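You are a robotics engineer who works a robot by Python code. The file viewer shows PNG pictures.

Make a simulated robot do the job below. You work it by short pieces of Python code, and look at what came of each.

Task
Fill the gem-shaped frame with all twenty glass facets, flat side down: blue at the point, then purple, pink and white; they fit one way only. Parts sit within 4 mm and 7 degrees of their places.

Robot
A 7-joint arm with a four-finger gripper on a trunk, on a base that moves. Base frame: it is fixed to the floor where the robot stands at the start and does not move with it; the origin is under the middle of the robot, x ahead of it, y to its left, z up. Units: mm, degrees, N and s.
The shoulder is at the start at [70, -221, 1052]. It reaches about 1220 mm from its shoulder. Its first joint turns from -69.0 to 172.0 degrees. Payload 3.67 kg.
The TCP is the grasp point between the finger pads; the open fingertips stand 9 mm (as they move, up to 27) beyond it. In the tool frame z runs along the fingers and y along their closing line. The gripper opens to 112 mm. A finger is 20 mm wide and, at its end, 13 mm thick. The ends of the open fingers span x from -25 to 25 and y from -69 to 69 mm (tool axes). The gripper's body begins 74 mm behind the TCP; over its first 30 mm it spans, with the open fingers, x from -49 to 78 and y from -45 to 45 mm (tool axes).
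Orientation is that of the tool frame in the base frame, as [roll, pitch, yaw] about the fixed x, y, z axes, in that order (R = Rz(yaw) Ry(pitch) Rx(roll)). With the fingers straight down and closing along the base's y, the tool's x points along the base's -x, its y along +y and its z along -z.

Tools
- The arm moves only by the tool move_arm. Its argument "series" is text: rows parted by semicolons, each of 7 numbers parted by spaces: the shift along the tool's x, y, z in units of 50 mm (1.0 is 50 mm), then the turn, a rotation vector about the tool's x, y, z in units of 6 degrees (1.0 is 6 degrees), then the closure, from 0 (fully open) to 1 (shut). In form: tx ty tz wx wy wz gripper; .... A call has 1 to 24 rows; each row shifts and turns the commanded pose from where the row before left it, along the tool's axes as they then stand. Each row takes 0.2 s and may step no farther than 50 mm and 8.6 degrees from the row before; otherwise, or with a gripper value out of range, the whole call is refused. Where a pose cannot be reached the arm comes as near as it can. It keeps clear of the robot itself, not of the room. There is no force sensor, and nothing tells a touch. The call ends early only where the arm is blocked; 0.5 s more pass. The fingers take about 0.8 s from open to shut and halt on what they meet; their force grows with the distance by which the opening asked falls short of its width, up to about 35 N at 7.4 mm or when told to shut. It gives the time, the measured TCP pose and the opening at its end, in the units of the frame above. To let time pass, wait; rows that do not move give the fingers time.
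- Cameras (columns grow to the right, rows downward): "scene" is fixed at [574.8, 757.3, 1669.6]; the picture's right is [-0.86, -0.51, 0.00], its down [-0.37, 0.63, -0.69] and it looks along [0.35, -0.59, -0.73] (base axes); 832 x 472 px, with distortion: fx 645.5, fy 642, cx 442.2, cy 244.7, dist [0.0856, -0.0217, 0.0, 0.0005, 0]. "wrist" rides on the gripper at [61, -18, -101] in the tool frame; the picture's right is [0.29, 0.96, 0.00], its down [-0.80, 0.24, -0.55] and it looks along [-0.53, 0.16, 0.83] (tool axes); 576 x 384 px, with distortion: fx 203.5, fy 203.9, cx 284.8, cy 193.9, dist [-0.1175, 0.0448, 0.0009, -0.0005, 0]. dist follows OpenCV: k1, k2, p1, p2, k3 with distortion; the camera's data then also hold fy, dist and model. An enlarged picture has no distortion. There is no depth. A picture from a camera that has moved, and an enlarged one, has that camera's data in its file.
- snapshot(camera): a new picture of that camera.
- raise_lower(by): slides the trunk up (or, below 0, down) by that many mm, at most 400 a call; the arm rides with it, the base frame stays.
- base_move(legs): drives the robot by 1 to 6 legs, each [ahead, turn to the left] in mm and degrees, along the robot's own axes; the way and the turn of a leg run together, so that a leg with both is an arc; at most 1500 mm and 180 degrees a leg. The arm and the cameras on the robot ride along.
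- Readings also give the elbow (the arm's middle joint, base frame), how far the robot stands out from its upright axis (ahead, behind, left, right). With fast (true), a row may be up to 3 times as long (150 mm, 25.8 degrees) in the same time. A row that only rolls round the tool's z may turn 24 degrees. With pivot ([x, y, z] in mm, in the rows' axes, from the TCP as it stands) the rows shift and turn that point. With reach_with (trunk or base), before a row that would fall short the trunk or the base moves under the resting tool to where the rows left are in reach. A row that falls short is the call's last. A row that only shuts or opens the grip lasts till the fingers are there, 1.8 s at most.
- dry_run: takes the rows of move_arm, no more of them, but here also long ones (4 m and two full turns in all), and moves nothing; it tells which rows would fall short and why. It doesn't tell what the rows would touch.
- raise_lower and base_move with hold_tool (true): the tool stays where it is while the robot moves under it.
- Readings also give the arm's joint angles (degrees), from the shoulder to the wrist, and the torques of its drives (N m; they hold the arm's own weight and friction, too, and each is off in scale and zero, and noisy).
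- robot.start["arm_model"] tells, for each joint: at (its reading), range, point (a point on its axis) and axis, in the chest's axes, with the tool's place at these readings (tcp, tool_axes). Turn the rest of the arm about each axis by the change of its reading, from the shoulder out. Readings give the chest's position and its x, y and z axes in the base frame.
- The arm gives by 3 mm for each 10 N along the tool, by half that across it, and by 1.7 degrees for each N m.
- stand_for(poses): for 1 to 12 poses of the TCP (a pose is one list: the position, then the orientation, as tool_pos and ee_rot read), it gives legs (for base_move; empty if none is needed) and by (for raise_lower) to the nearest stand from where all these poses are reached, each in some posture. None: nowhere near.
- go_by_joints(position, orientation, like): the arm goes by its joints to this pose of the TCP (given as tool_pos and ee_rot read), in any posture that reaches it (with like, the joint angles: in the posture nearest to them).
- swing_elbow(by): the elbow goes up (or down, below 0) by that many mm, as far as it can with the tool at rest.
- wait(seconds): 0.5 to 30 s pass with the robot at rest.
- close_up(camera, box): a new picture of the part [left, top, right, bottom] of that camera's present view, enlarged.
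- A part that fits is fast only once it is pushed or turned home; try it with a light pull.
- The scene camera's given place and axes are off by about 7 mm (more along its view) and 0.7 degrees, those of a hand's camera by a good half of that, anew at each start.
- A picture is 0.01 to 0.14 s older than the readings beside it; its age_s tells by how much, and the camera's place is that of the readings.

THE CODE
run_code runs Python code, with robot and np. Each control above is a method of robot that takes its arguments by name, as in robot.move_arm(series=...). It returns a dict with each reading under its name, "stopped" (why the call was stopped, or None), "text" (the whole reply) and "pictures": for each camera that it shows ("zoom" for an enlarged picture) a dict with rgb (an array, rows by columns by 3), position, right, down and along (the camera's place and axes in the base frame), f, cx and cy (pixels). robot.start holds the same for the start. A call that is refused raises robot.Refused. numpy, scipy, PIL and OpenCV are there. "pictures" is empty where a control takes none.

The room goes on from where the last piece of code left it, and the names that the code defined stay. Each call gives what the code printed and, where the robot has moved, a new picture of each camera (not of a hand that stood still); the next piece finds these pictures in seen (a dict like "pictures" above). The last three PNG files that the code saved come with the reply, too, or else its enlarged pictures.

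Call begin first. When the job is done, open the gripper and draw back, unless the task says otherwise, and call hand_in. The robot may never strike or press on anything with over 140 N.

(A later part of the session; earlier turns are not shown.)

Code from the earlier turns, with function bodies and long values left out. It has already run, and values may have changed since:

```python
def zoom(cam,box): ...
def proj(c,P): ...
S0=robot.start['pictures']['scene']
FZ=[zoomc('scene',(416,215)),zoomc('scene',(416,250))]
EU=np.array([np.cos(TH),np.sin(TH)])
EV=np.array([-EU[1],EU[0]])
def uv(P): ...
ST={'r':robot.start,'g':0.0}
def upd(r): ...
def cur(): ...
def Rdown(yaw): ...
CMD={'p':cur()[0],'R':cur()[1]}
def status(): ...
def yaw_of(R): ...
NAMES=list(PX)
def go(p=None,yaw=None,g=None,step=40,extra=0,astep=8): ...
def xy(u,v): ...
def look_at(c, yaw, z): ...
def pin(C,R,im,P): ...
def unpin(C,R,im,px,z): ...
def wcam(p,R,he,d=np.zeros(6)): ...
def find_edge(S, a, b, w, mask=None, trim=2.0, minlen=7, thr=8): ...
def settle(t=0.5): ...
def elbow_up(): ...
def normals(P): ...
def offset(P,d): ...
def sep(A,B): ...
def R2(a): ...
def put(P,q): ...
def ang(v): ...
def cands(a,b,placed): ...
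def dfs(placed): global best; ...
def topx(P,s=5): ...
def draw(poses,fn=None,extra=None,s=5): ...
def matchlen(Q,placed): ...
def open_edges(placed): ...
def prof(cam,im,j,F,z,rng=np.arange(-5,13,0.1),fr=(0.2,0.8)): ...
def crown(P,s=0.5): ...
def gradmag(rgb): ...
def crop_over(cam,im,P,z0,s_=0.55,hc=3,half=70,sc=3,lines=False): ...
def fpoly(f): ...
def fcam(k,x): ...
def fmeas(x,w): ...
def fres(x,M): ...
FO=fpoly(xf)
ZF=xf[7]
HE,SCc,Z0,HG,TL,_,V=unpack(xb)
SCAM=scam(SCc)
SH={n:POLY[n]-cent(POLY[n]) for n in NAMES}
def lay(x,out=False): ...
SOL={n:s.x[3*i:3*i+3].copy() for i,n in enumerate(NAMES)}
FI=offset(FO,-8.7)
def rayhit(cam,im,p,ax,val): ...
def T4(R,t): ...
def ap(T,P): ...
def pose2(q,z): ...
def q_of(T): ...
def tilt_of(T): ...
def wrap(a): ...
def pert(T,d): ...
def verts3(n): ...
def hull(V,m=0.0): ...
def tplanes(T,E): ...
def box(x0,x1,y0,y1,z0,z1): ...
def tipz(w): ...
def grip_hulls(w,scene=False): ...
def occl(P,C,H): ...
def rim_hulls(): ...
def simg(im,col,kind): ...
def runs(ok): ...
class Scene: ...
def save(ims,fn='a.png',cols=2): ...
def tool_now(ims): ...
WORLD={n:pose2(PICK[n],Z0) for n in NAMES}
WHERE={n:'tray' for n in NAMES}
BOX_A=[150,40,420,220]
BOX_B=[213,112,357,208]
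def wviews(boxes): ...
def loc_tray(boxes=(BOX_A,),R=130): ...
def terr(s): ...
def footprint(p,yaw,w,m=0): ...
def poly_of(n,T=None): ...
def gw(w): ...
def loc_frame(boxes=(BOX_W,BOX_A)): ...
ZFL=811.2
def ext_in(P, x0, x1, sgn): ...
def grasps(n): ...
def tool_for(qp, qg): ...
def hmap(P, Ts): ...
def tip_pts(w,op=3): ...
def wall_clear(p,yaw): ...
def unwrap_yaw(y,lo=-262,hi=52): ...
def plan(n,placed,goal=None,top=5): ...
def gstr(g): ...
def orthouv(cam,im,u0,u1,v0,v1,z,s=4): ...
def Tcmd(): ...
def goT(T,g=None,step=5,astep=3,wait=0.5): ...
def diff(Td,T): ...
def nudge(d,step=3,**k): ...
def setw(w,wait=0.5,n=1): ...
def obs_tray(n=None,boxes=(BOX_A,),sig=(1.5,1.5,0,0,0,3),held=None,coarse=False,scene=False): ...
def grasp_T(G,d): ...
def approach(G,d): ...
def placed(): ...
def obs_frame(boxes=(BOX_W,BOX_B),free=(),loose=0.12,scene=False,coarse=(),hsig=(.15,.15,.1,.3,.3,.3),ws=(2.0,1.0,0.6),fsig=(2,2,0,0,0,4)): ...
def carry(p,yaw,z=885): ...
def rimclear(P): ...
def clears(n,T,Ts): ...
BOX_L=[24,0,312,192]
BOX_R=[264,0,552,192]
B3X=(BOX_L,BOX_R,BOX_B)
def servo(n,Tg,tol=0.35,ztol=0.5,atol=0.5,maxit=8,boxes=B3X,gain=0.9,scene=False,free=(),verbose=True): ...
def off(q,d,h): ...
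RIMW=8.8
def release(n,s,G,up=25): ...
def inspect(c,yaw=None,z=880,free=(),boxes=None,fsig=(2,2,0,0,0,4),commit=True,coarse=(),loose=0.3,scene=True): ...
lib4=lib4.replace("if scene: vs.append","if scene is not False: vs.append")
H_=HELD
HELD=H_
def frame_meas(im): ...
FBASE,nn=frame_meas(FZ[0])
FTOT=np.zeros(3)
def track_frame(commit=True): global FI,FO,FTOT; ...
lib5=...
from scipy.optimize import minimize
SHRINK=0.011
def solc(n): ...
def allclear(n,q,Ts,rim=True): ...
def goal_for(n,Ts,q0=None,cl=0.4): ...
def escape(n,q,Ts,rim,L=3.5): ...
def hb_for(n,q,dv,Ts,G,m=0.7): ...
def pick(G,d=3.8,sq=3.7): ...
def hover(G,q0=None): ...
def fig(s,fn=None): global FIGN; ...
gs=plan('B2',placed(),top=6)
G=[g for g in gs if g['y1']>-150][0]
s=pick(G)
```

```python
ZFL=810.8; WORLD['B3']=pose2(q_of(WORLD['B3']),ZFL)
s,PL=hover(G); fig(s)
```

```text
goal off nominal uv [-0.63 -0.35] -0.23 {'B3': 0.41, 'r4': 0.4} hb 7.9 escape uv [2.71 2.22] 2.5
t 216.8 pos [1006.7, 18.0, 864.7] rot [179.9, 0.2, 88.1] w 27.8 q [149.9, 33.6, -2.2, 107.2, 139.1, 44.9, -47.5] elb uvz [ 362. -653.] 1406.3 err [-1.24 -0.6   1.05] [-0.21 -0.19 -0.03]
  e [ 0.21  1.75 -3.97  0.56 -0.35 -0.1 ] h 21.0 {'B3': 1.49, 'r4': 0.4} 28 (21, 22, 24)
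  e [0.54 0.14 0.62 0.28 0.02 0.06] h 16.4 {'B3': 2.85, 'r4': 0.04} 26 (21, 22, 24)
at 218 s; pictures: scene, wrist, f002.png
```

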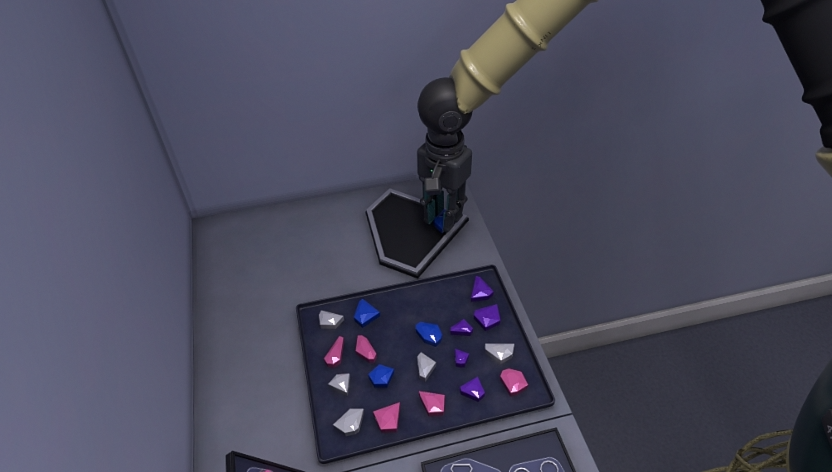

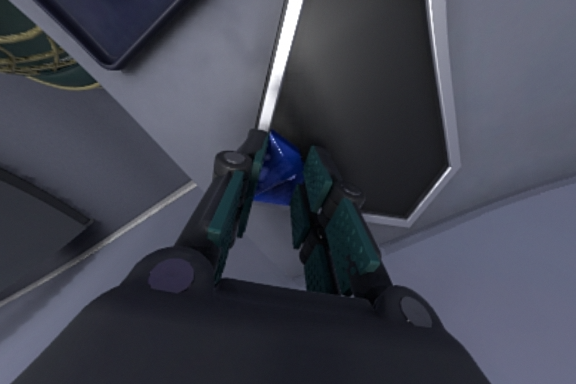

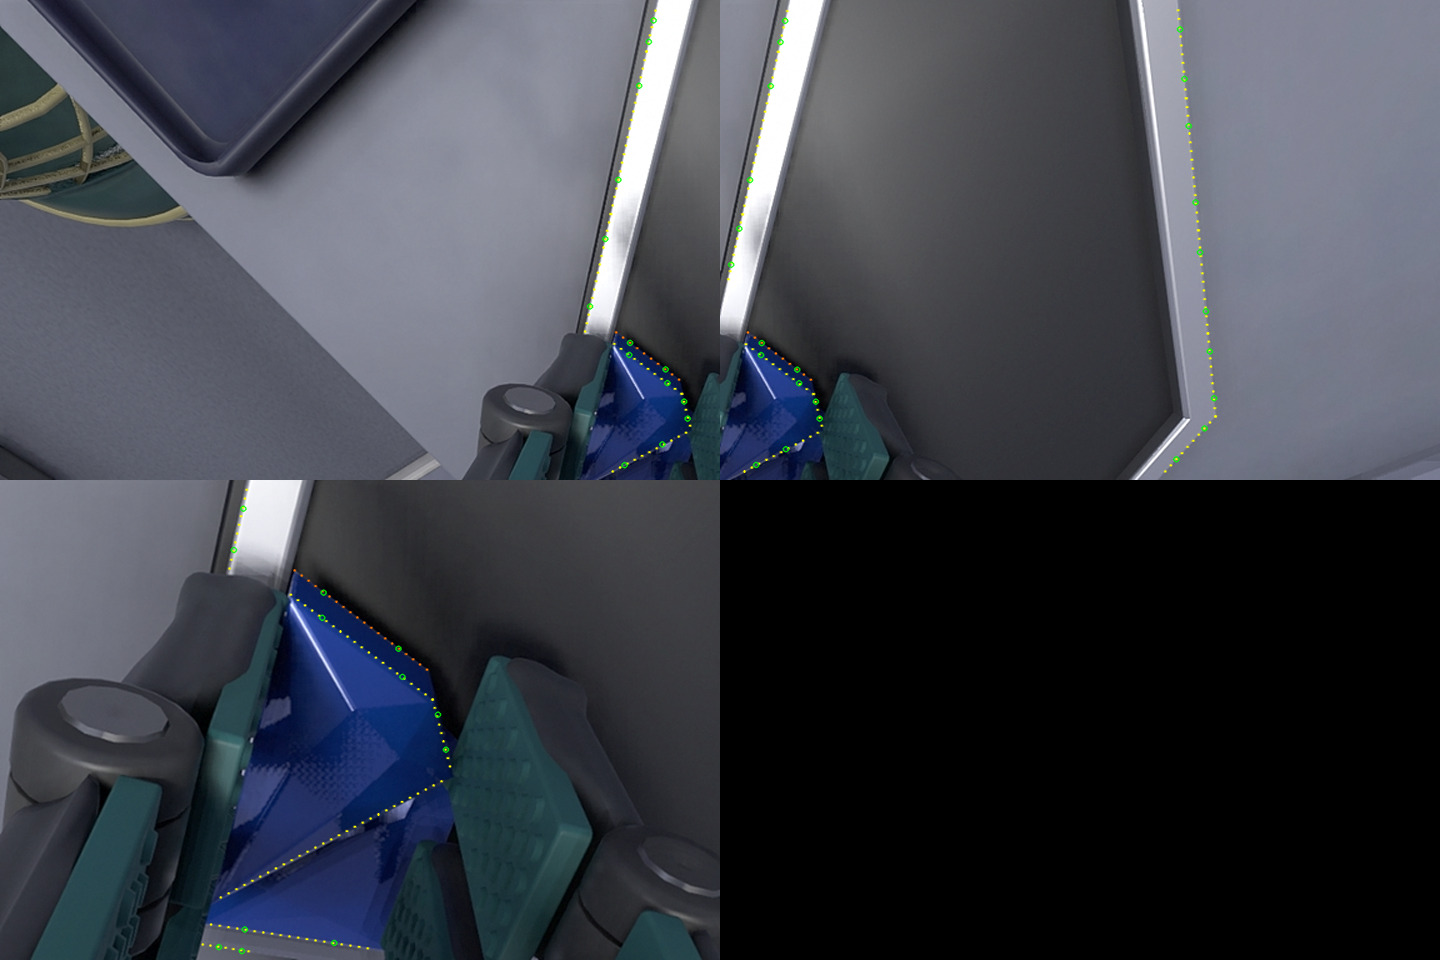

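```python
lib6=r'''
def tool_delta(s,n,Tg,tilt=False):
    e=diff(Tg,s.Ts[n])
    if not tilt: e[3:5]=0
    if abs(e[5])<0.15: e[5]=0
    return diff(pert(s.Ts[n],e)@np.linalg.inv(s.Ts[n])@s.Tt,s.Tt)
def rep(s,n,Tg):
    e=diff(Tg,s.Ts[n]); print('  e uv',uv(e[None,:2])[0],e[2:],'h %.1f'%(s.Ts[n][2,3]-ZFL),clears(n,s.Ts[n],s.Ts),s.nobs('F')[0],s.nobs(n)); return e
def lower(G,PL,s):
    n=G['n']; Tg=off(PL['q'],PL['dv'],PL['hb']+0.4)
    d=tool_delta(s,n,Tg); nudge(d+[0,0,2.5,0,0,0],step=2); s=obs_frame(B3X); rep(s,n,Tg)
    nudge(tool_delta(s,n,Tg),step=1); s=obs_frame(B3X); rep(s,n,Tg); return s
def slide(G,PL,s,tol=0.35,ztol=0.7,maxit=6):
    n=G['n']; Tg=off(PL['q'],0,PL['hb']); dv=np.r_[PL['dv']/np.linalg.norm(PL['dv']),0]
    d=tool_delta(s,n,Tg); nudge(d+np.r_[0.7*dv,0,0,0],step=0.7); s=obs_frame(B3X); e=rep(s,n,Tg)
    for i in range(maxit):
        if np.linalg.norm(e[:2])<tol and abs(e[2])<ztol and abs(e[5])<0.6: break
        nudge(tool_delta(s,n,Tg)*0.8,step=0.4); s=obs_frame(B3X); e=rep(s,n,Tg)
    return s
'''
exec(lib6)
s=lower(G,PL,s); s=slide(G,PL,s); fig(s)
```

```text
e uv [-1.12  0.42] [-2.65  0.37 -0.12 -0.03] h 11.0 {'B3': 2.21, 'r4': 1.66} 24 (24, 24, 24)
  e uv [ 0.53 -0.22] [ 0.    0.32 -0.07  0.02] h 8.3 {'B3': 2.84, 'r4': 0.07} 24 (24, 24, 24)
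  e uv [ 0.01 -0.35] [-0.18  0.18  0.12  0.26] h 8.1 {'B3': 0.69, 'r4': 0.01} 20 (21, 22, 24)
at 223 s; pictures: scene, wrist, f003.png
```

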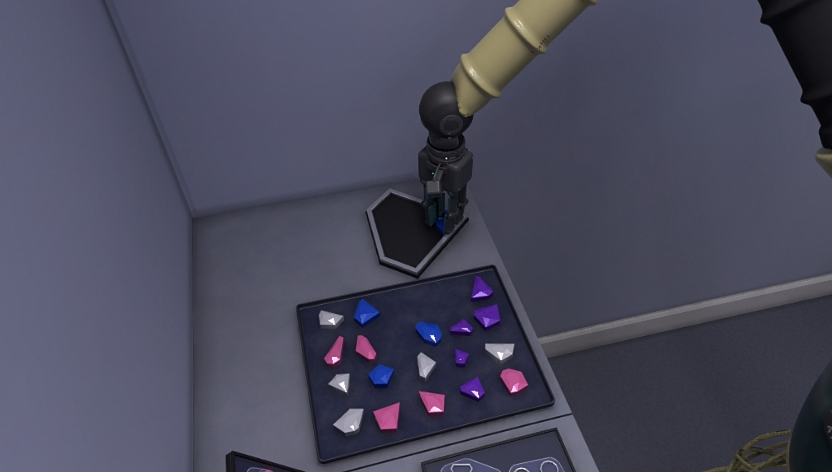

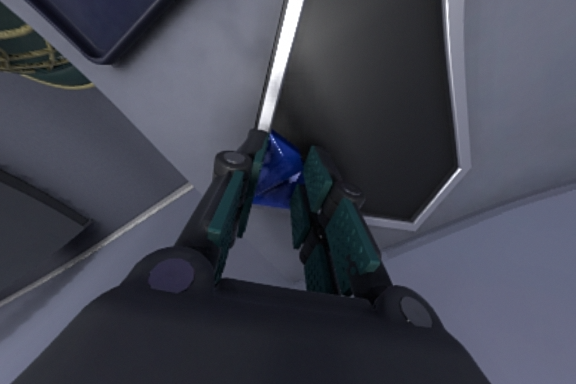

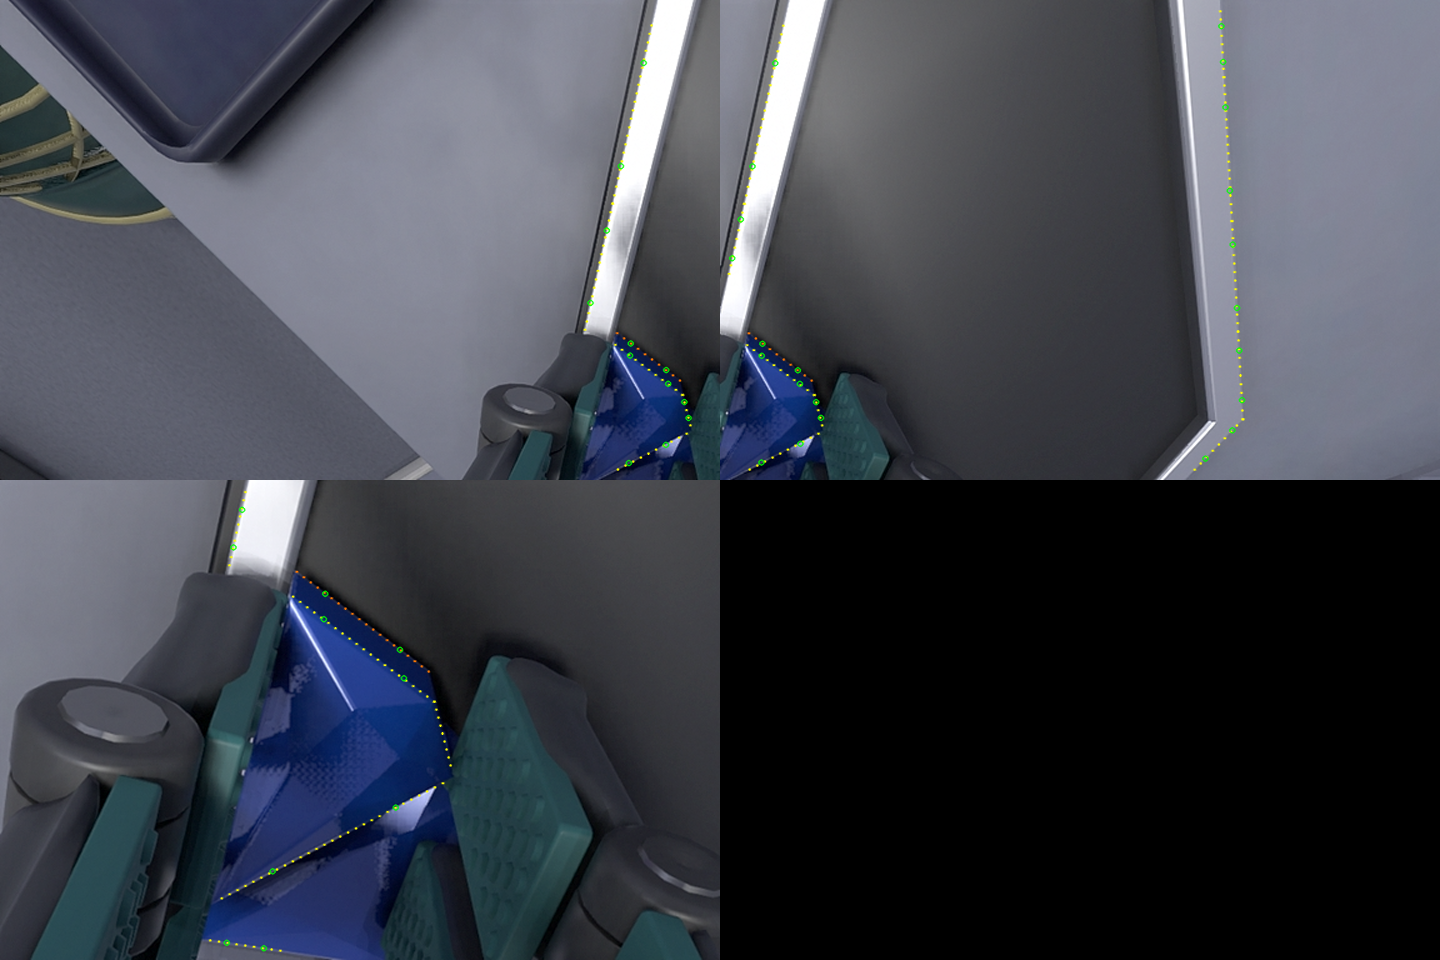

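```python
release('B2',s,G); go([*CMD['p'][:2],880],step=8); go(None,None,gw(90))
s=inspect(SOL['B2'][:2],free=('B2','B3'),fsig=(2,2,1,2,2,4)); track_frame(); fig(s)
```

```text
released [ 0.09  0.53 -0.08  1.28 -0.17  0.78] [0.33 0.39 0.95 0.96 1.93 0.59] (11, 12, 30)
B2 moved [2.12 2.35 1.17] off uv [2.52 0.13] 0.7 h -0.13 tilt 0.3 (28, 28, 28) {'B3': 0.79, 'r4': 1.86}
B3 moved [-0.01 -0.16  0.35] off uv [-0.67 -0.02] 0.3 h -0.44 tilt 0.5 (41, 44, 44) {'B2': 0.79, 'r0': -0.06, 'r4': -0.02}
cam corr [ 0.04 -0.23  0.53  0.36  0.02  0.05] scene [-0.04  0.04 -0.03]
frame shift [ 0.02 -0.03 -0.  ] 34
at 228 s; pictures: scene, wrist, f004.png
```

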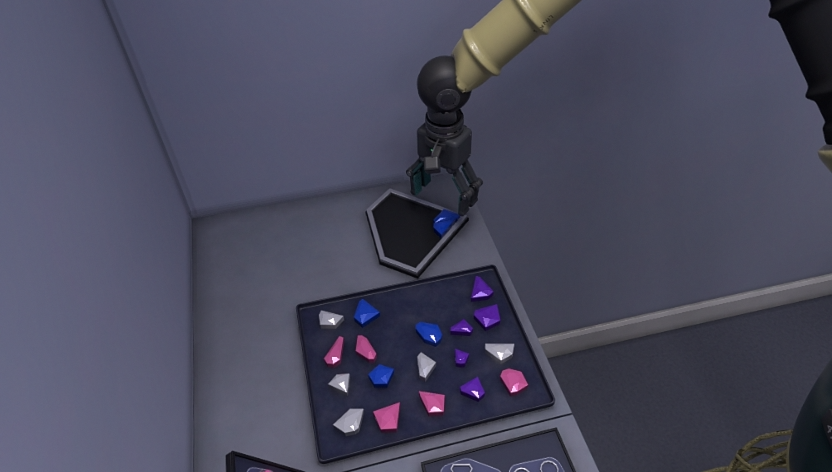

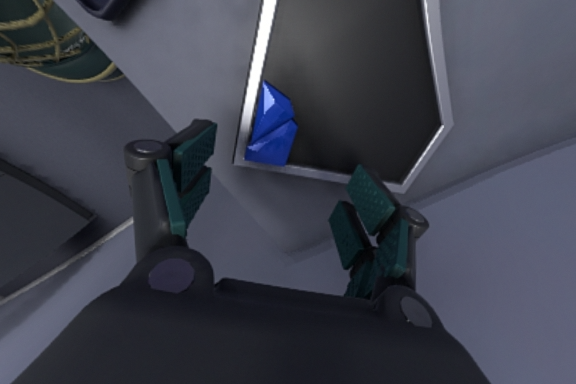

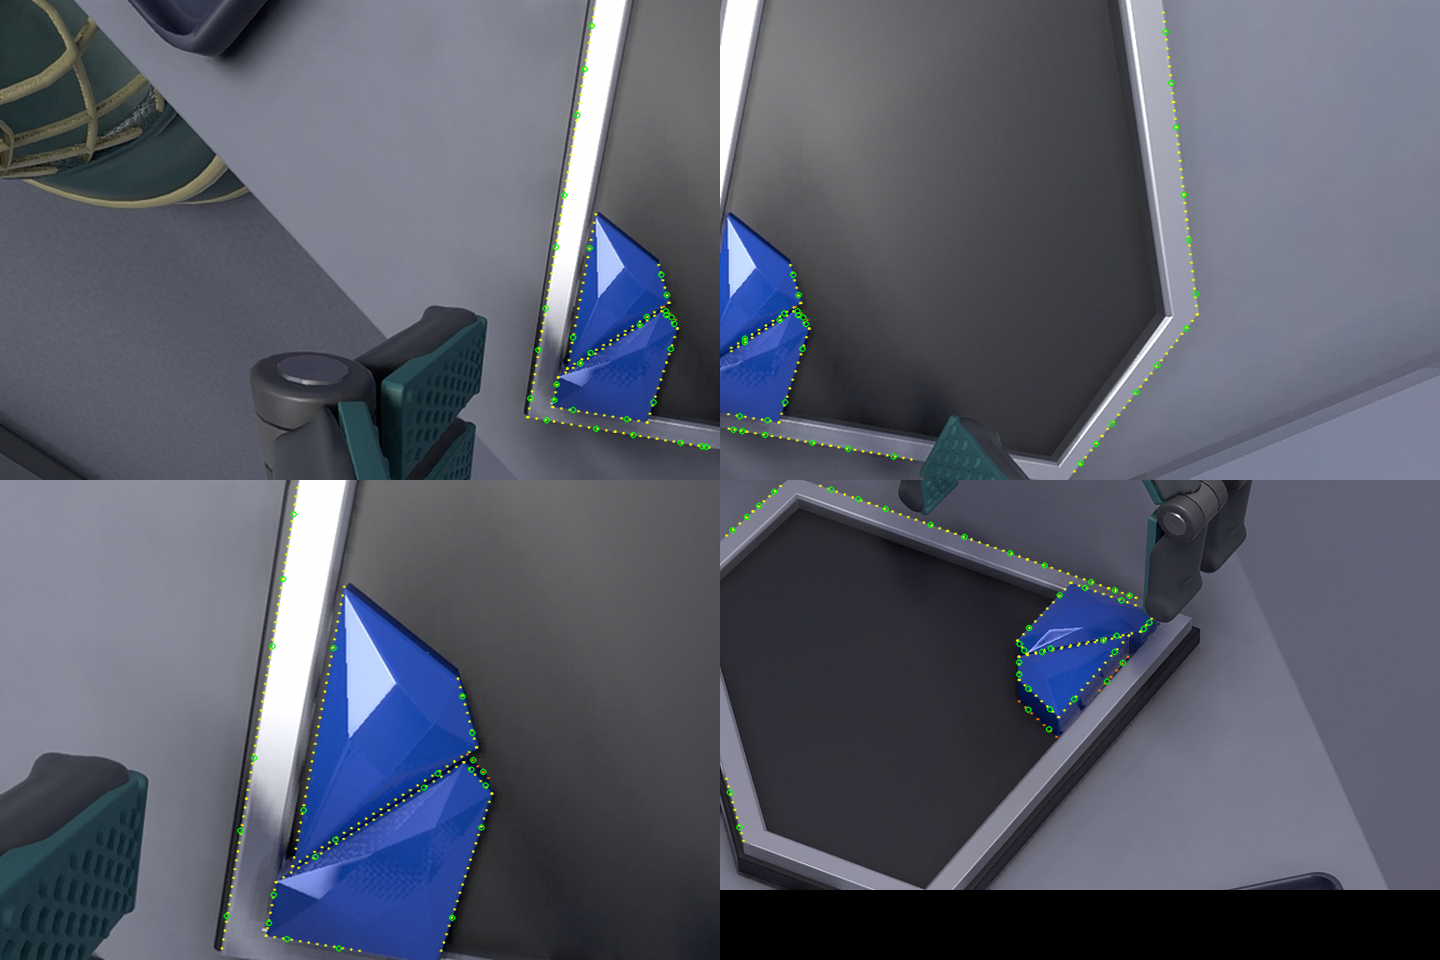

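```python
lib7=r'''
PW=3.0; PT=PW/2+13
def pusher(p,yaw):
    R=R2(yaw+180); return [np.array([[a,-PT],[b,-PT],[b,PT],[a,PT]])@R.T+p for a,b in((5,25),(-25,-5))]
def plan_push(n,D,Ts,top=3,mincl=1.2):
    L=np.linalg.norm(D); d=D/L; P=poly_of(n,Ts[n]); c=Ts[n][:2,3]; N=normals(P); out=[]
    oth=[poly_of(m,T) for m,T in Ts.items() if m not in(n,'F') and np.linalg.norm(T[:2,3]-c)<95]
    opts=[(N[j],j) for j in range(len(P)) if -N[j]@d>0.6]+[(R2(a)@(-d),-1) for a in range(-30,31,10)]
    for nr,j in opts:
        t=np.array([-nr[1],nr[0]]); h=(P@nr).max(); tip=P[P@nr>h-0.15]; a,b=(tip@t).min(),(tip@t).max()
        s0=(c+(-d)*(h-c@nr)/(-d@nr))@t
        for face,dy,half,ivs in(('+y',90,PT,[(-24,-6),(6,24)]),('-y',-90,PT,[(-24,-6),(6,24)]),('+x',0,25,[(-11,11)]),('-x',180,25,[(-11,11)])):
            Y=unwrap_yaw(wrap(ang(nr)+dy))
            if not Y: continue
            for o in np.arange(a-24,b+24,2.0):
                iv=[(max(a,o+l),min(b,o+u)) for l,u in ivs if min(b,o+u)>=max(a,o+l)]
                if not iv: continue
                lo,hi=iv[0][0],iv[-1][1]; lever=max(lo-s0,s0-hi); p=nr*(h+half)+t*o
                if lever>9 or wall_clear(p,Y[0])<5: continue
                base=max(lever,-3)*0.7+np.degrees(np.arccos(np.clip(-nr@d,-1,1)))*0.08+(0 if hi-lo>4 else 1.5)+{'+y':0.5,'-y':0.3,'+x':0,'-x':1.5}[face]
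                cl=min([sep(F,O) for e in(-2.5*d,(L+0.7)*d) for F in pusher(p+e,Y[0]) for O in oth]+[6])
                if cl<mincl: continue
                out.append(dict(n=n,p=p,yaw=Y[0],face=face,j=j,lever=lever,cl=cl,d=d,nr=nr,L=L,cost=base+max(0,3-cl)*0.6+abs(Y[0]-CMD['yaw'])*0.002))
    out.sort(key=lambda o:o['cost']); return out[:top]
def pstr(o): return '%s edge %d face %s yaw %.0f lever %.1f clear %.1f L %.1f ang %.0f cost %.1f'%(o['n'],o['j'],o['face'],o['yaw'],o['lever'],o['cl'],o['L'],np.degrees(np.arccos(min(1,-o['nr']@o['d']))),o['cost'])
def commit(s,names=None):
    for m in (names or placed()): WORLD[m]=pose2(q_of(s.Ts[m]),ZFL)
def push(o,qg,over=1.5,tol=0.25,also=()):
    n=o['n']; d=o['d']; p0=o['p']+2.5*o['nr']; tz=tipz(PW); fr=(n,)+tuple(also)
    near=min(rimclear(F) for e in(p0,o['p']+o['L']*d) for F in pusher(e,o['yaw']))<2; ht=6.6 if near else 3.5
    if CMD['p'][2]<870: go([*CMD['p'][:2],875],step=8)
    if abs(o['yaw']-CMD['yaw'])>5: go([*xy(770,-710),878],None,gw(PW),step=20); go(None,o['yaw'])
    go([*p0,876],o['yaw'],gw(PW),step=20); elbow_up(); go([*p0,ZFL+21+tz],step=5); settle()
    Td=T4(Rdown(o['yaw']),[*p0,ZFL+ht+tz]); s=obs_frame(B3X); e=diff(Td,s.Tt); e[3:5]=0
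    nudge(e*[1,1,0,1,1,1]+[0,0,e[2]+17-ht,0,0,0],step=1.5); s=obs_frame(B3X); e=diff(Td,s.Tt); print(' above',e)
    if np.linalg.norm(e[:2])>0.7: nudge(np.r_[e[:2],0],step=0.6,wait=0)
    nudge([0,0,e[2]+1],step=1.5); s=obs_frame(B3X,free=fr); e=diff(Td,s.Tt); print(' down',e,'moved',q_of(s.Ts[n])-q_of(WORLD[n]))
    v=np.r_[e[:2]-2.5*o['nr'],e[2]]; trav=0; fs=(0.8,0.8,0,0,0,1.5)
    for i in range(10):
        nudge(v,step=0.6); s=obs_frame(B3X,free=fr,fsig=fs); commit(s,fr)
        rem=(qg[:2]-s.Ts[n][:2,3])@d; trav=(s.Tt[:2,3]-o['p'])@d; ctrav=(CMD['p'][:2]-o['p'])@d
        print('  rem %.2f trav %.1f h %.1f'%(rem,trav,s.Tt[2,3]-tz-ZFL),clears(n,s.Ts[n],s.Ts),s.nobs(n),terr(s)[:3])
        if i==0: c0=ctrav-trav
        if rem<tol or ctrav-c0>o['L']+over: break
        v=np.r_[d*np.clip(rem*0.8,0.5,1.3),0]
    nudge(np.r_[2*o['nr'],0],step=1,wait=0); nudge([0,0,25],step=5,wait=0); return s
def home(n,qg=None,k=0,**kw):
    Ts=placed(); qg=goal_for(n,Ts,cl=0.3) if qg is None else qg; D=qg[:2]-WORLD[n][:2,3]; os_=plan_push(n,D,Ts)
    print('to go uv',uv(D[None])[0],round(wrap(qg[2]-q_of(WORLD[n])[2]),1)); [print(' ',pstr(o)) for o in os_]
    return push(os_[k],qg,**kw)
'''
exec(lib7)
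s=home('B2'); fig(s)
```

```text
to go uv [-3.2  -0.42] -0.8
  B2 edge 1 face -y yaw -22 lever -2.0 clear 6.0 L 3.2 ang 15 cost 0.2
  B2 edge 1 face -y yaw -22 lever -2.0 clear 6.0 L 3.2 ang 15 cost 0.2
  B2 edge 1 face -y yaw -22 lever -2.0 clear 6.0 L 3.2 ang 15 cost 0.2
 above [ -0.86  -1.16 -13.91   0.12  -0.26  -0.26]
 down [-0.34  0.26 -1.33  0.09 -0.28 -0.26] moved [ 0.2  -0.09  0.09]
  rem 3.23 trav 0.5 h 3.2 {'B3': 0.58, 'r4': 2.01} (22, 22, 22) [-0.97 -2.04 -0.09]
  rem 2.31 trav 1.1 h 3.4 {'B3': 0.46, 'r4': 1.57} (22, 22, 22) [-0.24 -1.82  0.09]
  rem 2.93 trav 3.6 h 3.3 {'B3': 0.39, 'r4': 2.37} (10, 10, 22) [ 0.12 -3.49  0.08]
  rem 3.00 trav 3.4 h 4.2 {'B3': 0.39, 'r4': 2.42} (10, 10, 22) [-0.17 -1.49  0.93]
  rem 2.13 trav 5.2 h 3.8 {'B3': 0.16, 'r4': 2.1} (8, 8, 22) [-0.39 -1.84  0.53]
at 251 s; pictures: scene, wrist, f005.png
```

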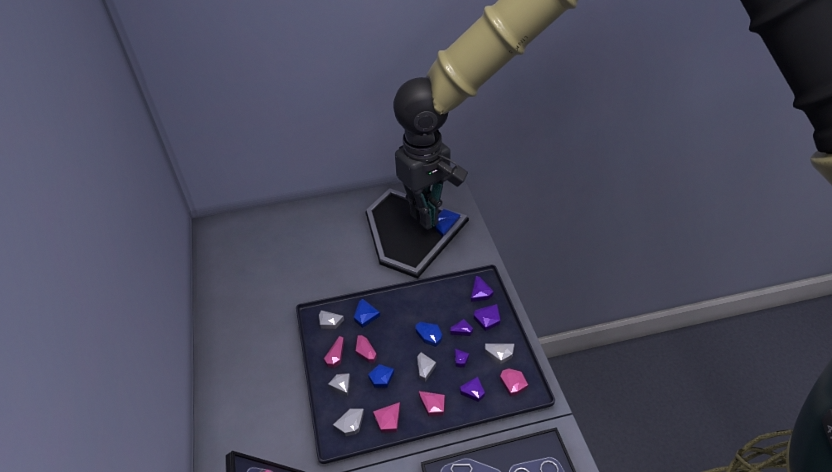

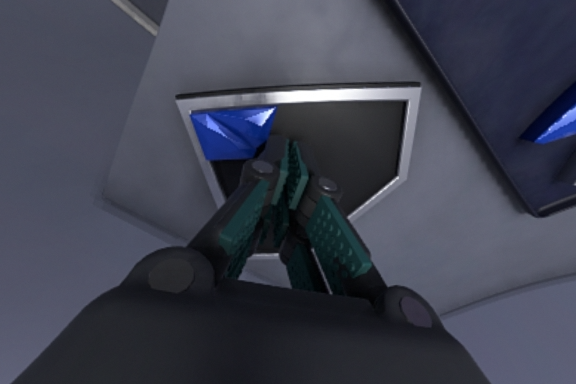

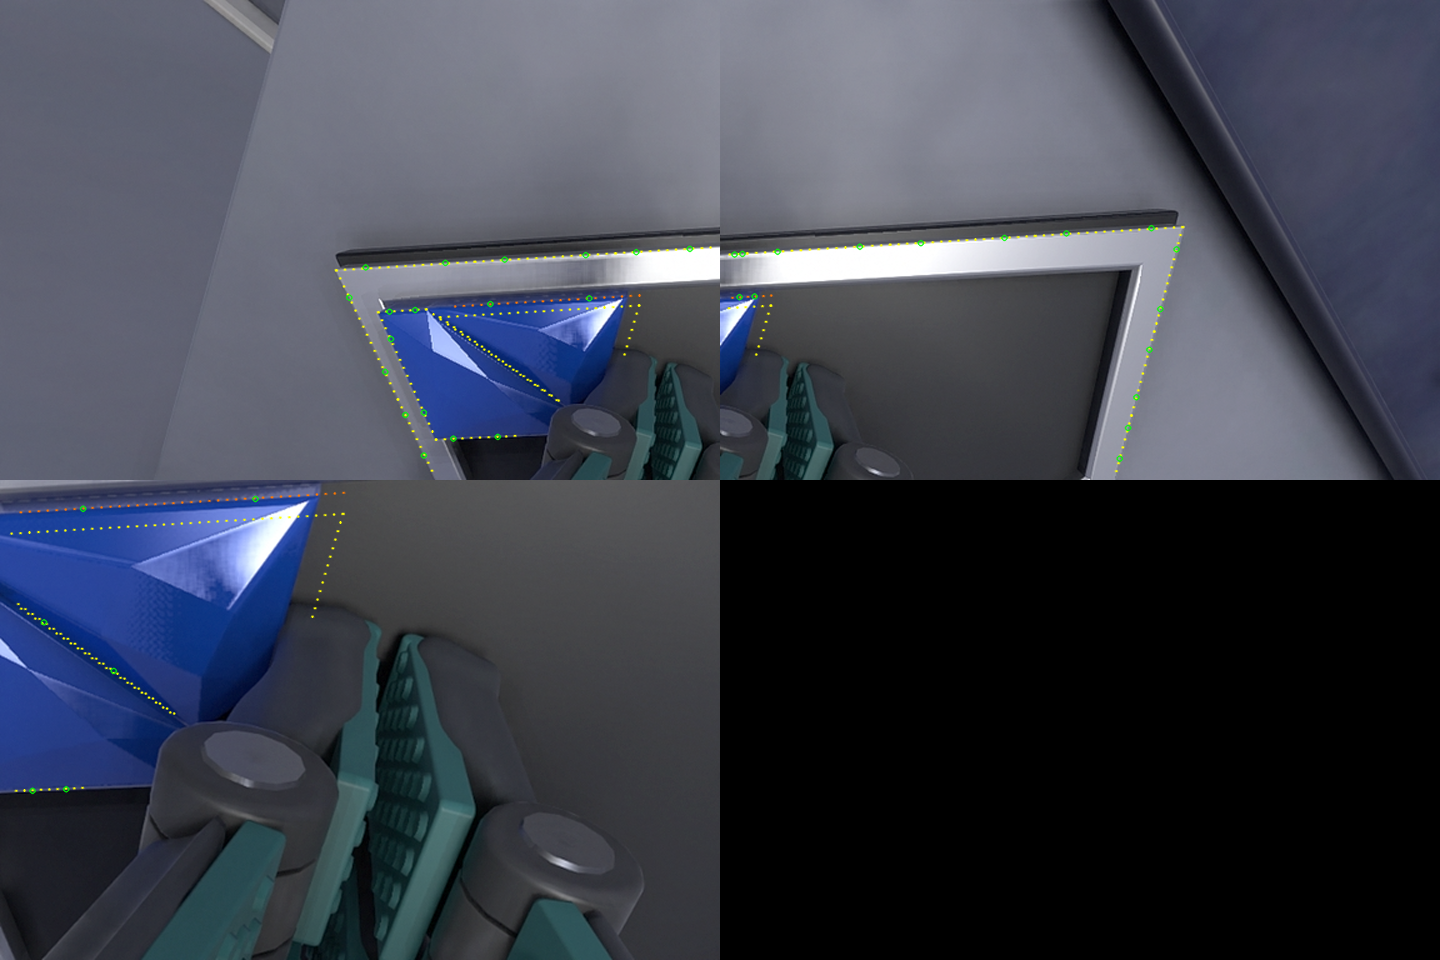

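```python
lib4=lib4.replace("for m in coarse: print('coarse',m,s.coarse(m))","for m in coarse: s.coarse(m,*crng)").replace("fsig=(2,2,0,0,0,4)):\n    vs","fsig=(2,2,0,0,0,4),crng=(5,9)):\n    vs"); H_=HELD; exec(lib4); HELD=H_
lib7=lib7.replace("s=obs_frame(B3X,free=fr,fsig=fs)","s=obs_frame(B3X,free=fr,fsig=fs,coarse=(n,),crng=(3,3))"); exec(lib7)
def check(n,free=None,yaw=None,fsig=(2,2,0,0,0,4),coarse=True):
    if CMD['p'][2]<875: go([*CMD['p'][:2],880],step=8)
    c=SOL[n][:2]; y=CMD['yaw'] if yaw is None else yaw; p=np.array(look_at(c,y,880))
    while uv(p)[0,1]<-775 or wall_clear(p,y)<15: p=p+np.r_[3*EV,0]
    go(p,y,step=20); go(None,None,gw(80)); track_frame()
    return inspect(c,y,free=free or (n,),fsig=fsig,coarse=(n,) if coarse else (),p=p)
lib4b=lib4[lib4.index('def inspect'):] if 'def inspect' in lib4 else None
def inspect(c,yaw=None,z=880,free=(),boxes=None,fsig=(2,2,0,0,0,4),commit=True,coarse=(),loose=0.3,scene=True,p=None):
    yaw=CMD['yaw'] if yaw is None else yaw
    if p is None:
        p=np.array(look_at(c,yaw,z))
        while uv(p)[0,1]<-775 or wall_clear(p,yaw)<15: p=p+np.r_[3*EV,0]
        if CMD['p'][2]<870: go([*CMD['p'][:2],875],step=8)
        go(p,yaw,step=20)
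    settle()
    cam=wcam(*cur(),HE); im0={'f':203.5,'cx':284.8,'cy':193.9}; q=pin(*cam,im0,np.array([[*c,ZFL+HG]]))[0]
    x0=int(np.clip(q[0]-80,0,416)); y0=int(np.clip(q[1]-53,0,278))
    s=obs_frame(boxes or (BOX_L,BOX_R,[x0,y0,x0+160,y0+106]),free=free,fsig=fsig,coarse=coarse,loose=loose,scene=(proj(S0,[*c,ZFL])[0] if scene else False))
    for m in placed():
        d=q_of(s.Ts[m])-q_of(WORLD[m]); d[2]=wrap(d[2]); dn=q_of(s.Ts[m])-SOL[m]
        if m in free or np.linalg.norm(d[:2])>0.25: print(m,'moved',d,'off uv',uv(dn[None,:2])[0],round(wrap(dn[2]),1),'h %.2f tilt %.1f'%(s.Ts[m][2,3]-ZFL,tilt_of(s.Ts[m])),s.nobs(m),clears(m,s.Ts[m],s.Ts))
    if commit:
        for m in placed(): WORLD[m]=pose2(q_of(s.Ts[m]),ZFL)
    print('cam corr',s.x[:6],'scene',s.x[6:9])
    return s
s=check('B2',free=('B2','B3')); fig(s)
```

```text
frame shift [-0.    0.03  0.05] 32
B2 moved [-2.05 -2.23  0.34] off uv [-1.5  -0.82] 0.2 h 0.00 tilt 0.0 (29, 34, 40) {'B3': -0.01, 'r4': 0.0}
B3 moved [ 0.32  0.32 -0.46] off uv [-0.22 -0.02] -0.2 h 0.00 tilt 0.0 (40, 40, 46) {'B2': -0.01, 'r0': 0.32, 'r4': 0.23}
cam corr [ 0.71 -0.64 -0.1   0.09  0.18 -0.03] scene [ 0.09 -0.08 -0.07]
at 254 s; pictures: scene, wrist, f006.png
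```

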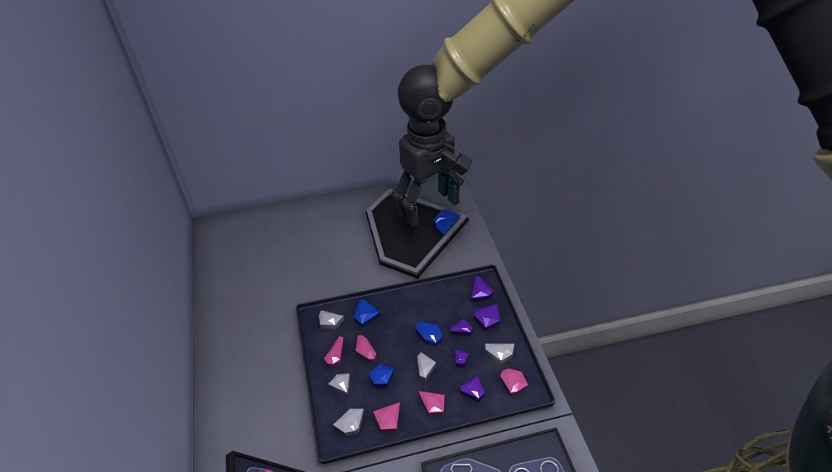

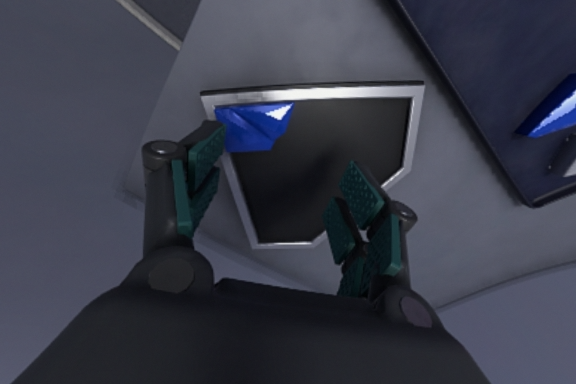

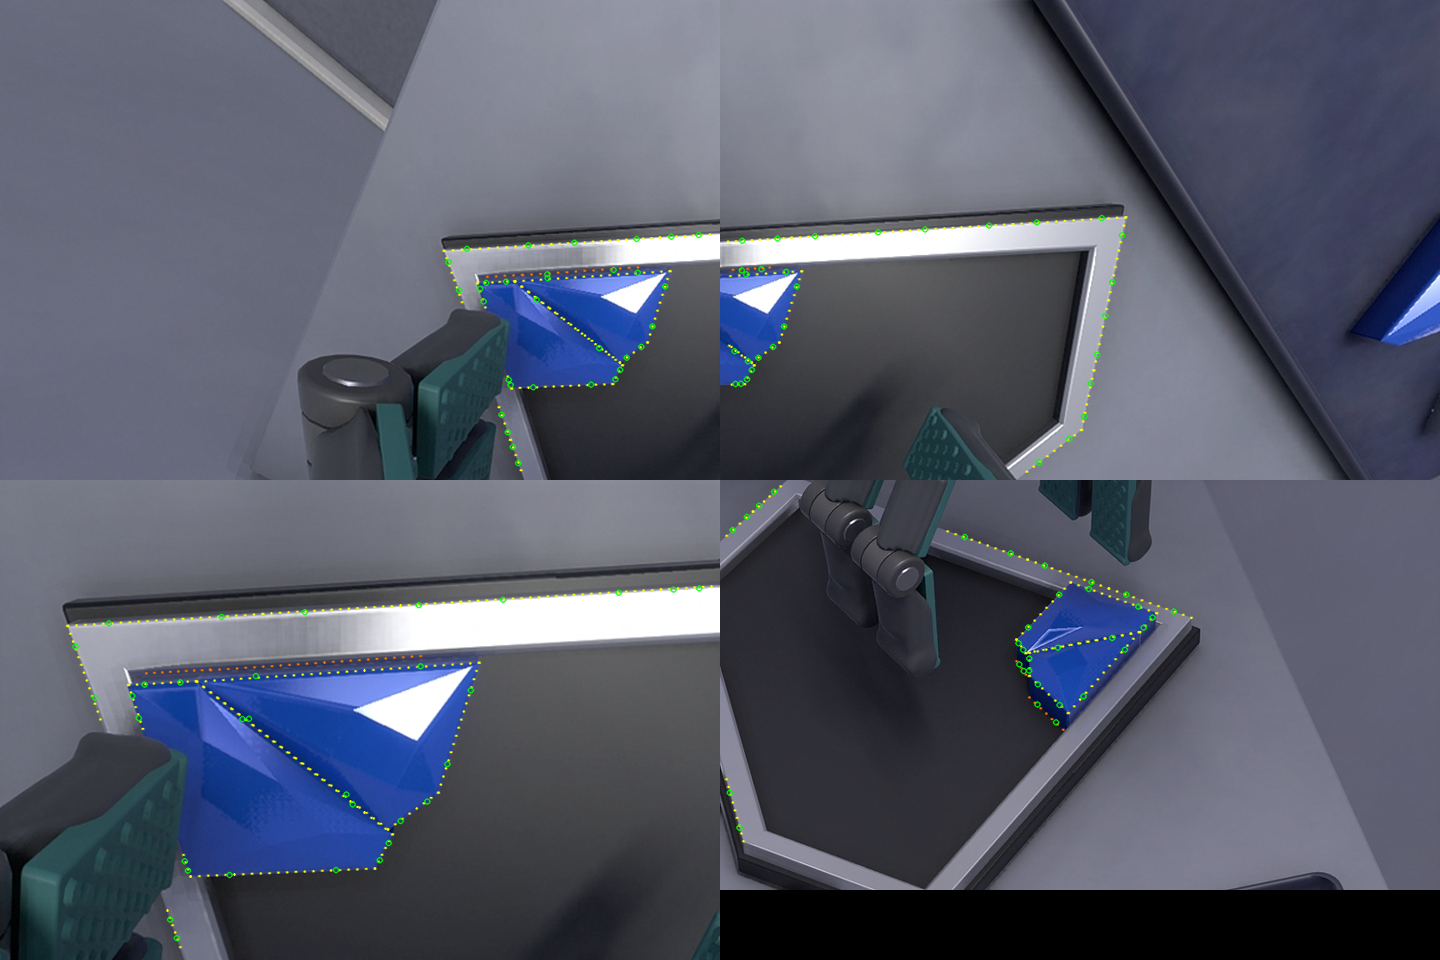

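```python
lib5=lib5.replace("def goal_for(n,Ts,q0=None,cl=0.4):","def goal_for(n,Ts,q0=None,cl=0.4,rc=0.0):").replace("def allclear(n,q,Ts,rim=True):","def allclear(n,q,Ts,rim=True,rc=0.0):").replace(".min(0)-RIMW if rim",".min(0)-RIMW-rc if rim").replace("allclear(n,q0+d,Ts),0)","allclear(n,q0+d,Ts,True,rc),0)").replace("q=goal_for(n,Ts,q0);","q=goal_for(n,Ts,q0,0.35,0.3);")
exec(lib5)
gs=plan('B1',placed(),top=6); [print(gstr(g)) for g in gs]
G=[g for g in gs if g['wc']>40][0]; print(gstr(G))
s=pick(G); s,PL=hover(G); s=lower(G,PL,s); s=slide(G,PL,s); fig(s)
```

```text
B1 e2 pad w41.1 m11.4 x6 com6 span35 | yaw -288->-272 wall22 tray2.2 tip14.3 cost1.7
B1 e2 pad w41.1 m11.4 x-6 com6 span35 | yaw -108->-92 wall58 tray2.2 tip14.3 cost1.7
B1 e2 pad w41.1 m11.4 x4 com6 span35 | yaw -288->-272 wall20 tray1.6 tip14.3 cost1.7
B1 e2 pad w41.1 m11.4 x-4 com6 span35 | yaw -108->-92 wall56 tray1.6 tip14.3 cost1.7
B1 e0 pad w39.2 m16.0 x-6 com3 span32 | yaw -69->-54 wall68 tray1.4 tip14.3 cost1.8
B1 e0 pad w39.2 m16.0 x6 com3 span32 | yaw -249->-234 wall22 tray1.4 tip14.3 cost1.8
B1 e2 pad w41.1 m11.4 x-6 com6 span35 | yaw -108->-92 wall58 tray2.2 tip14.3 cost1.7
frame shift [-0.02 -0.03 -0.  ] 22
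seen B1 (10, 12, 14) [-0.06  0.16 -0.03]
 above [  1.23   1.65 -10.13  -0.09  -0.03   0.05]
 at [-0.37  0.12 -0.17 -0.13 -0.05  0.05]
gripped w 41.2 plan 41.1 shift [-0.48 -0.34  0.04 -0.41  0.   -1.23] depth 3.5 (23, 28, 28)
lifted [-0.06 -0.38 -0.47  2.35 -2.82  0.63] (16, 16, 20) 41.2
goal off nominal uv [-0.61  0.25] -0.1 {'B3': 0.35, 'r0': 0.65} hb 7.5 escape uv [ 3.5  -0.04] 2.5
t 279.5 pos [1052.4, 7.2, 862.5] rot [179.9, 0.0, 88.8] w 41.2 q [146.7, 36.3, 0.1, 100.6, 138.5, 48.4, -50.7] elb uvz [ 369. -674.] 1380.2 err [-0.53 -0.84 -1.3 ] [-0.  -0.2 -0.1]
  e [ 0.81  1.06 -1.03  0.86  0.61 -0.51] h 18.0 {'B3': 1.81, 'r0': 1.87} 18 (25, 26, 28)
  e [-0.19  1.   -0.66  0.39  0.31 -0.03] h 17.7 {'B3': 2.95, 'r0': 1.96} 18 (25, 26, 28)
  e [ 0.23 -0.65 -0.51 -0.07 -0.01 -0.04] h 17.5 {'B3': 2.45} 18 (25, 26, 28)
  e uv [0.94 0.59] [-2.35 -0.13 -0.11 -0.02] h 10.2 {'B3': 2.52, 'r0': 1.89} 18 (24, 26, 28)
  e uv [-0.45  1.34] [-0.79  0.06 -0.41  0.05] h 8.7 {'r0': 2.24} 21 (25, 26, 28)
  e uv [-2.12 -1.74] [-0.12 -0.23 -0.19 -0.02] h 7.6 {'B3': 0.47} 22 (24, 26, 28)
  e uv [0.71 0.41] [-0.23 -0.2  -0.33  0.  ] h 7.7 {'B3': 0.17, 'r0': -0.13} 18 (24, 26, 28)
  e uv [0.54 0.22] [-0.2  -0.16 -0.33 -0.02] h 7.7 {'B3': 0.14, 'r0': 0.13} 18 (24, 26, 28)
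  e uv [0.23 0.23] [-0.45 -0.25 -0.52 -0.17] h 7.9 {'B3': 0.32, 'r0': 0.35} 18 (24, 26, 28)
at 291 s; pictures: scene, wrist, f007.png
```

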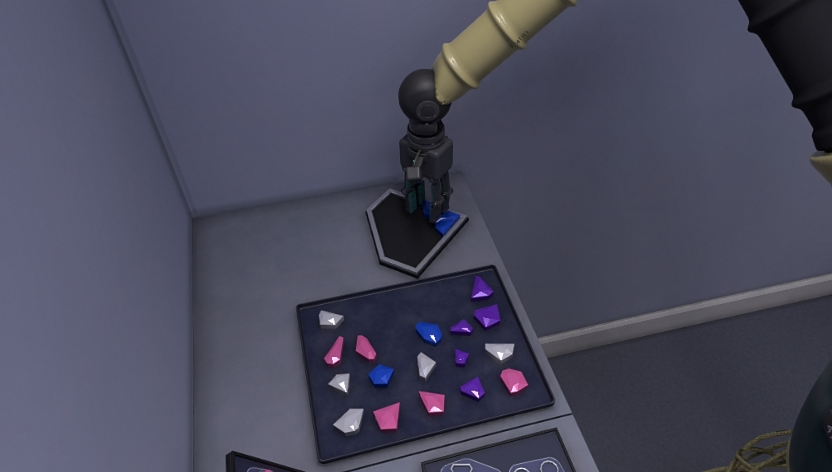

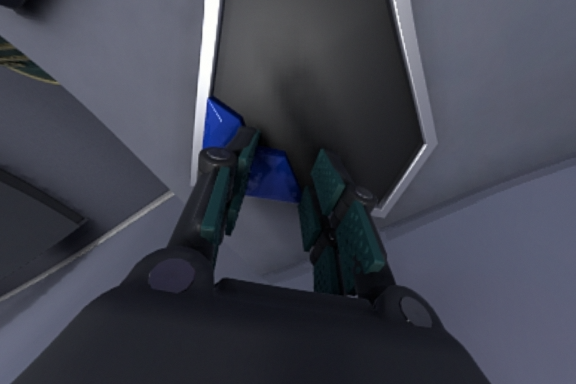

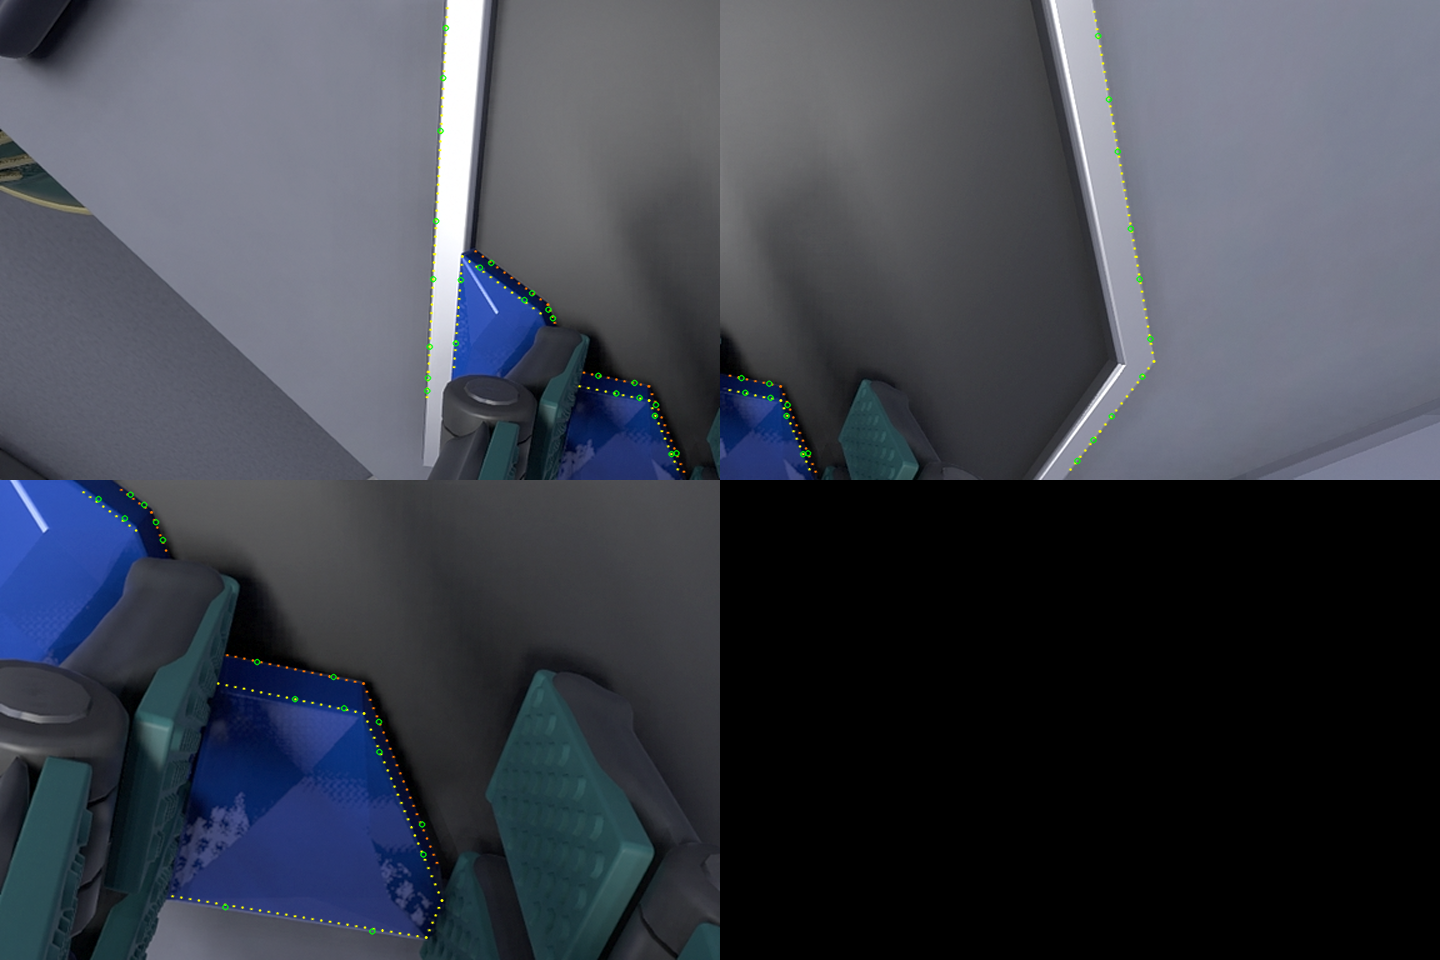

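```python
release('B1',s,G); s=check('B1',yaw=-134); fig(s)
```

```text
released [ 0.12  0.76  0.16  2.66 -0.42  0.57] [0.18 0.31 0.57 0.97 1.05 0.25] (16, 16, 32)
frame shift [ 0.01  0.   -0.02] 36
B1 moved [0.01 3.13 0.67] off uv [1.4 2.2] 0.7 h 0.00 tilt 0.0 (36, 42, 44) {'B3': 0.54}
B2 moved [ 0.17  1.14 -0.86] off uv [-0.57 -0.14] -0.7 h 0.00 tilt 0.0 (21, 22, 26) {'B3': -0.38, 'r4': 0.07}
B3 moved [-0.33  0.89  0.44] off uv [0.19 0.84] 0.3 h 0.00 tilt 0.0 (32, 34, 36) {'B1': 0.54, 'B2': -0.38, 'r0': 1.15, 'r4': -0.07}
cam corr [ 1.38 -0.56  0.66  0.14 -0.2   0.01] scene [ 0.02 -0.1   0.05]
at 297 s; pictures: scene, wrist, f008.png
```

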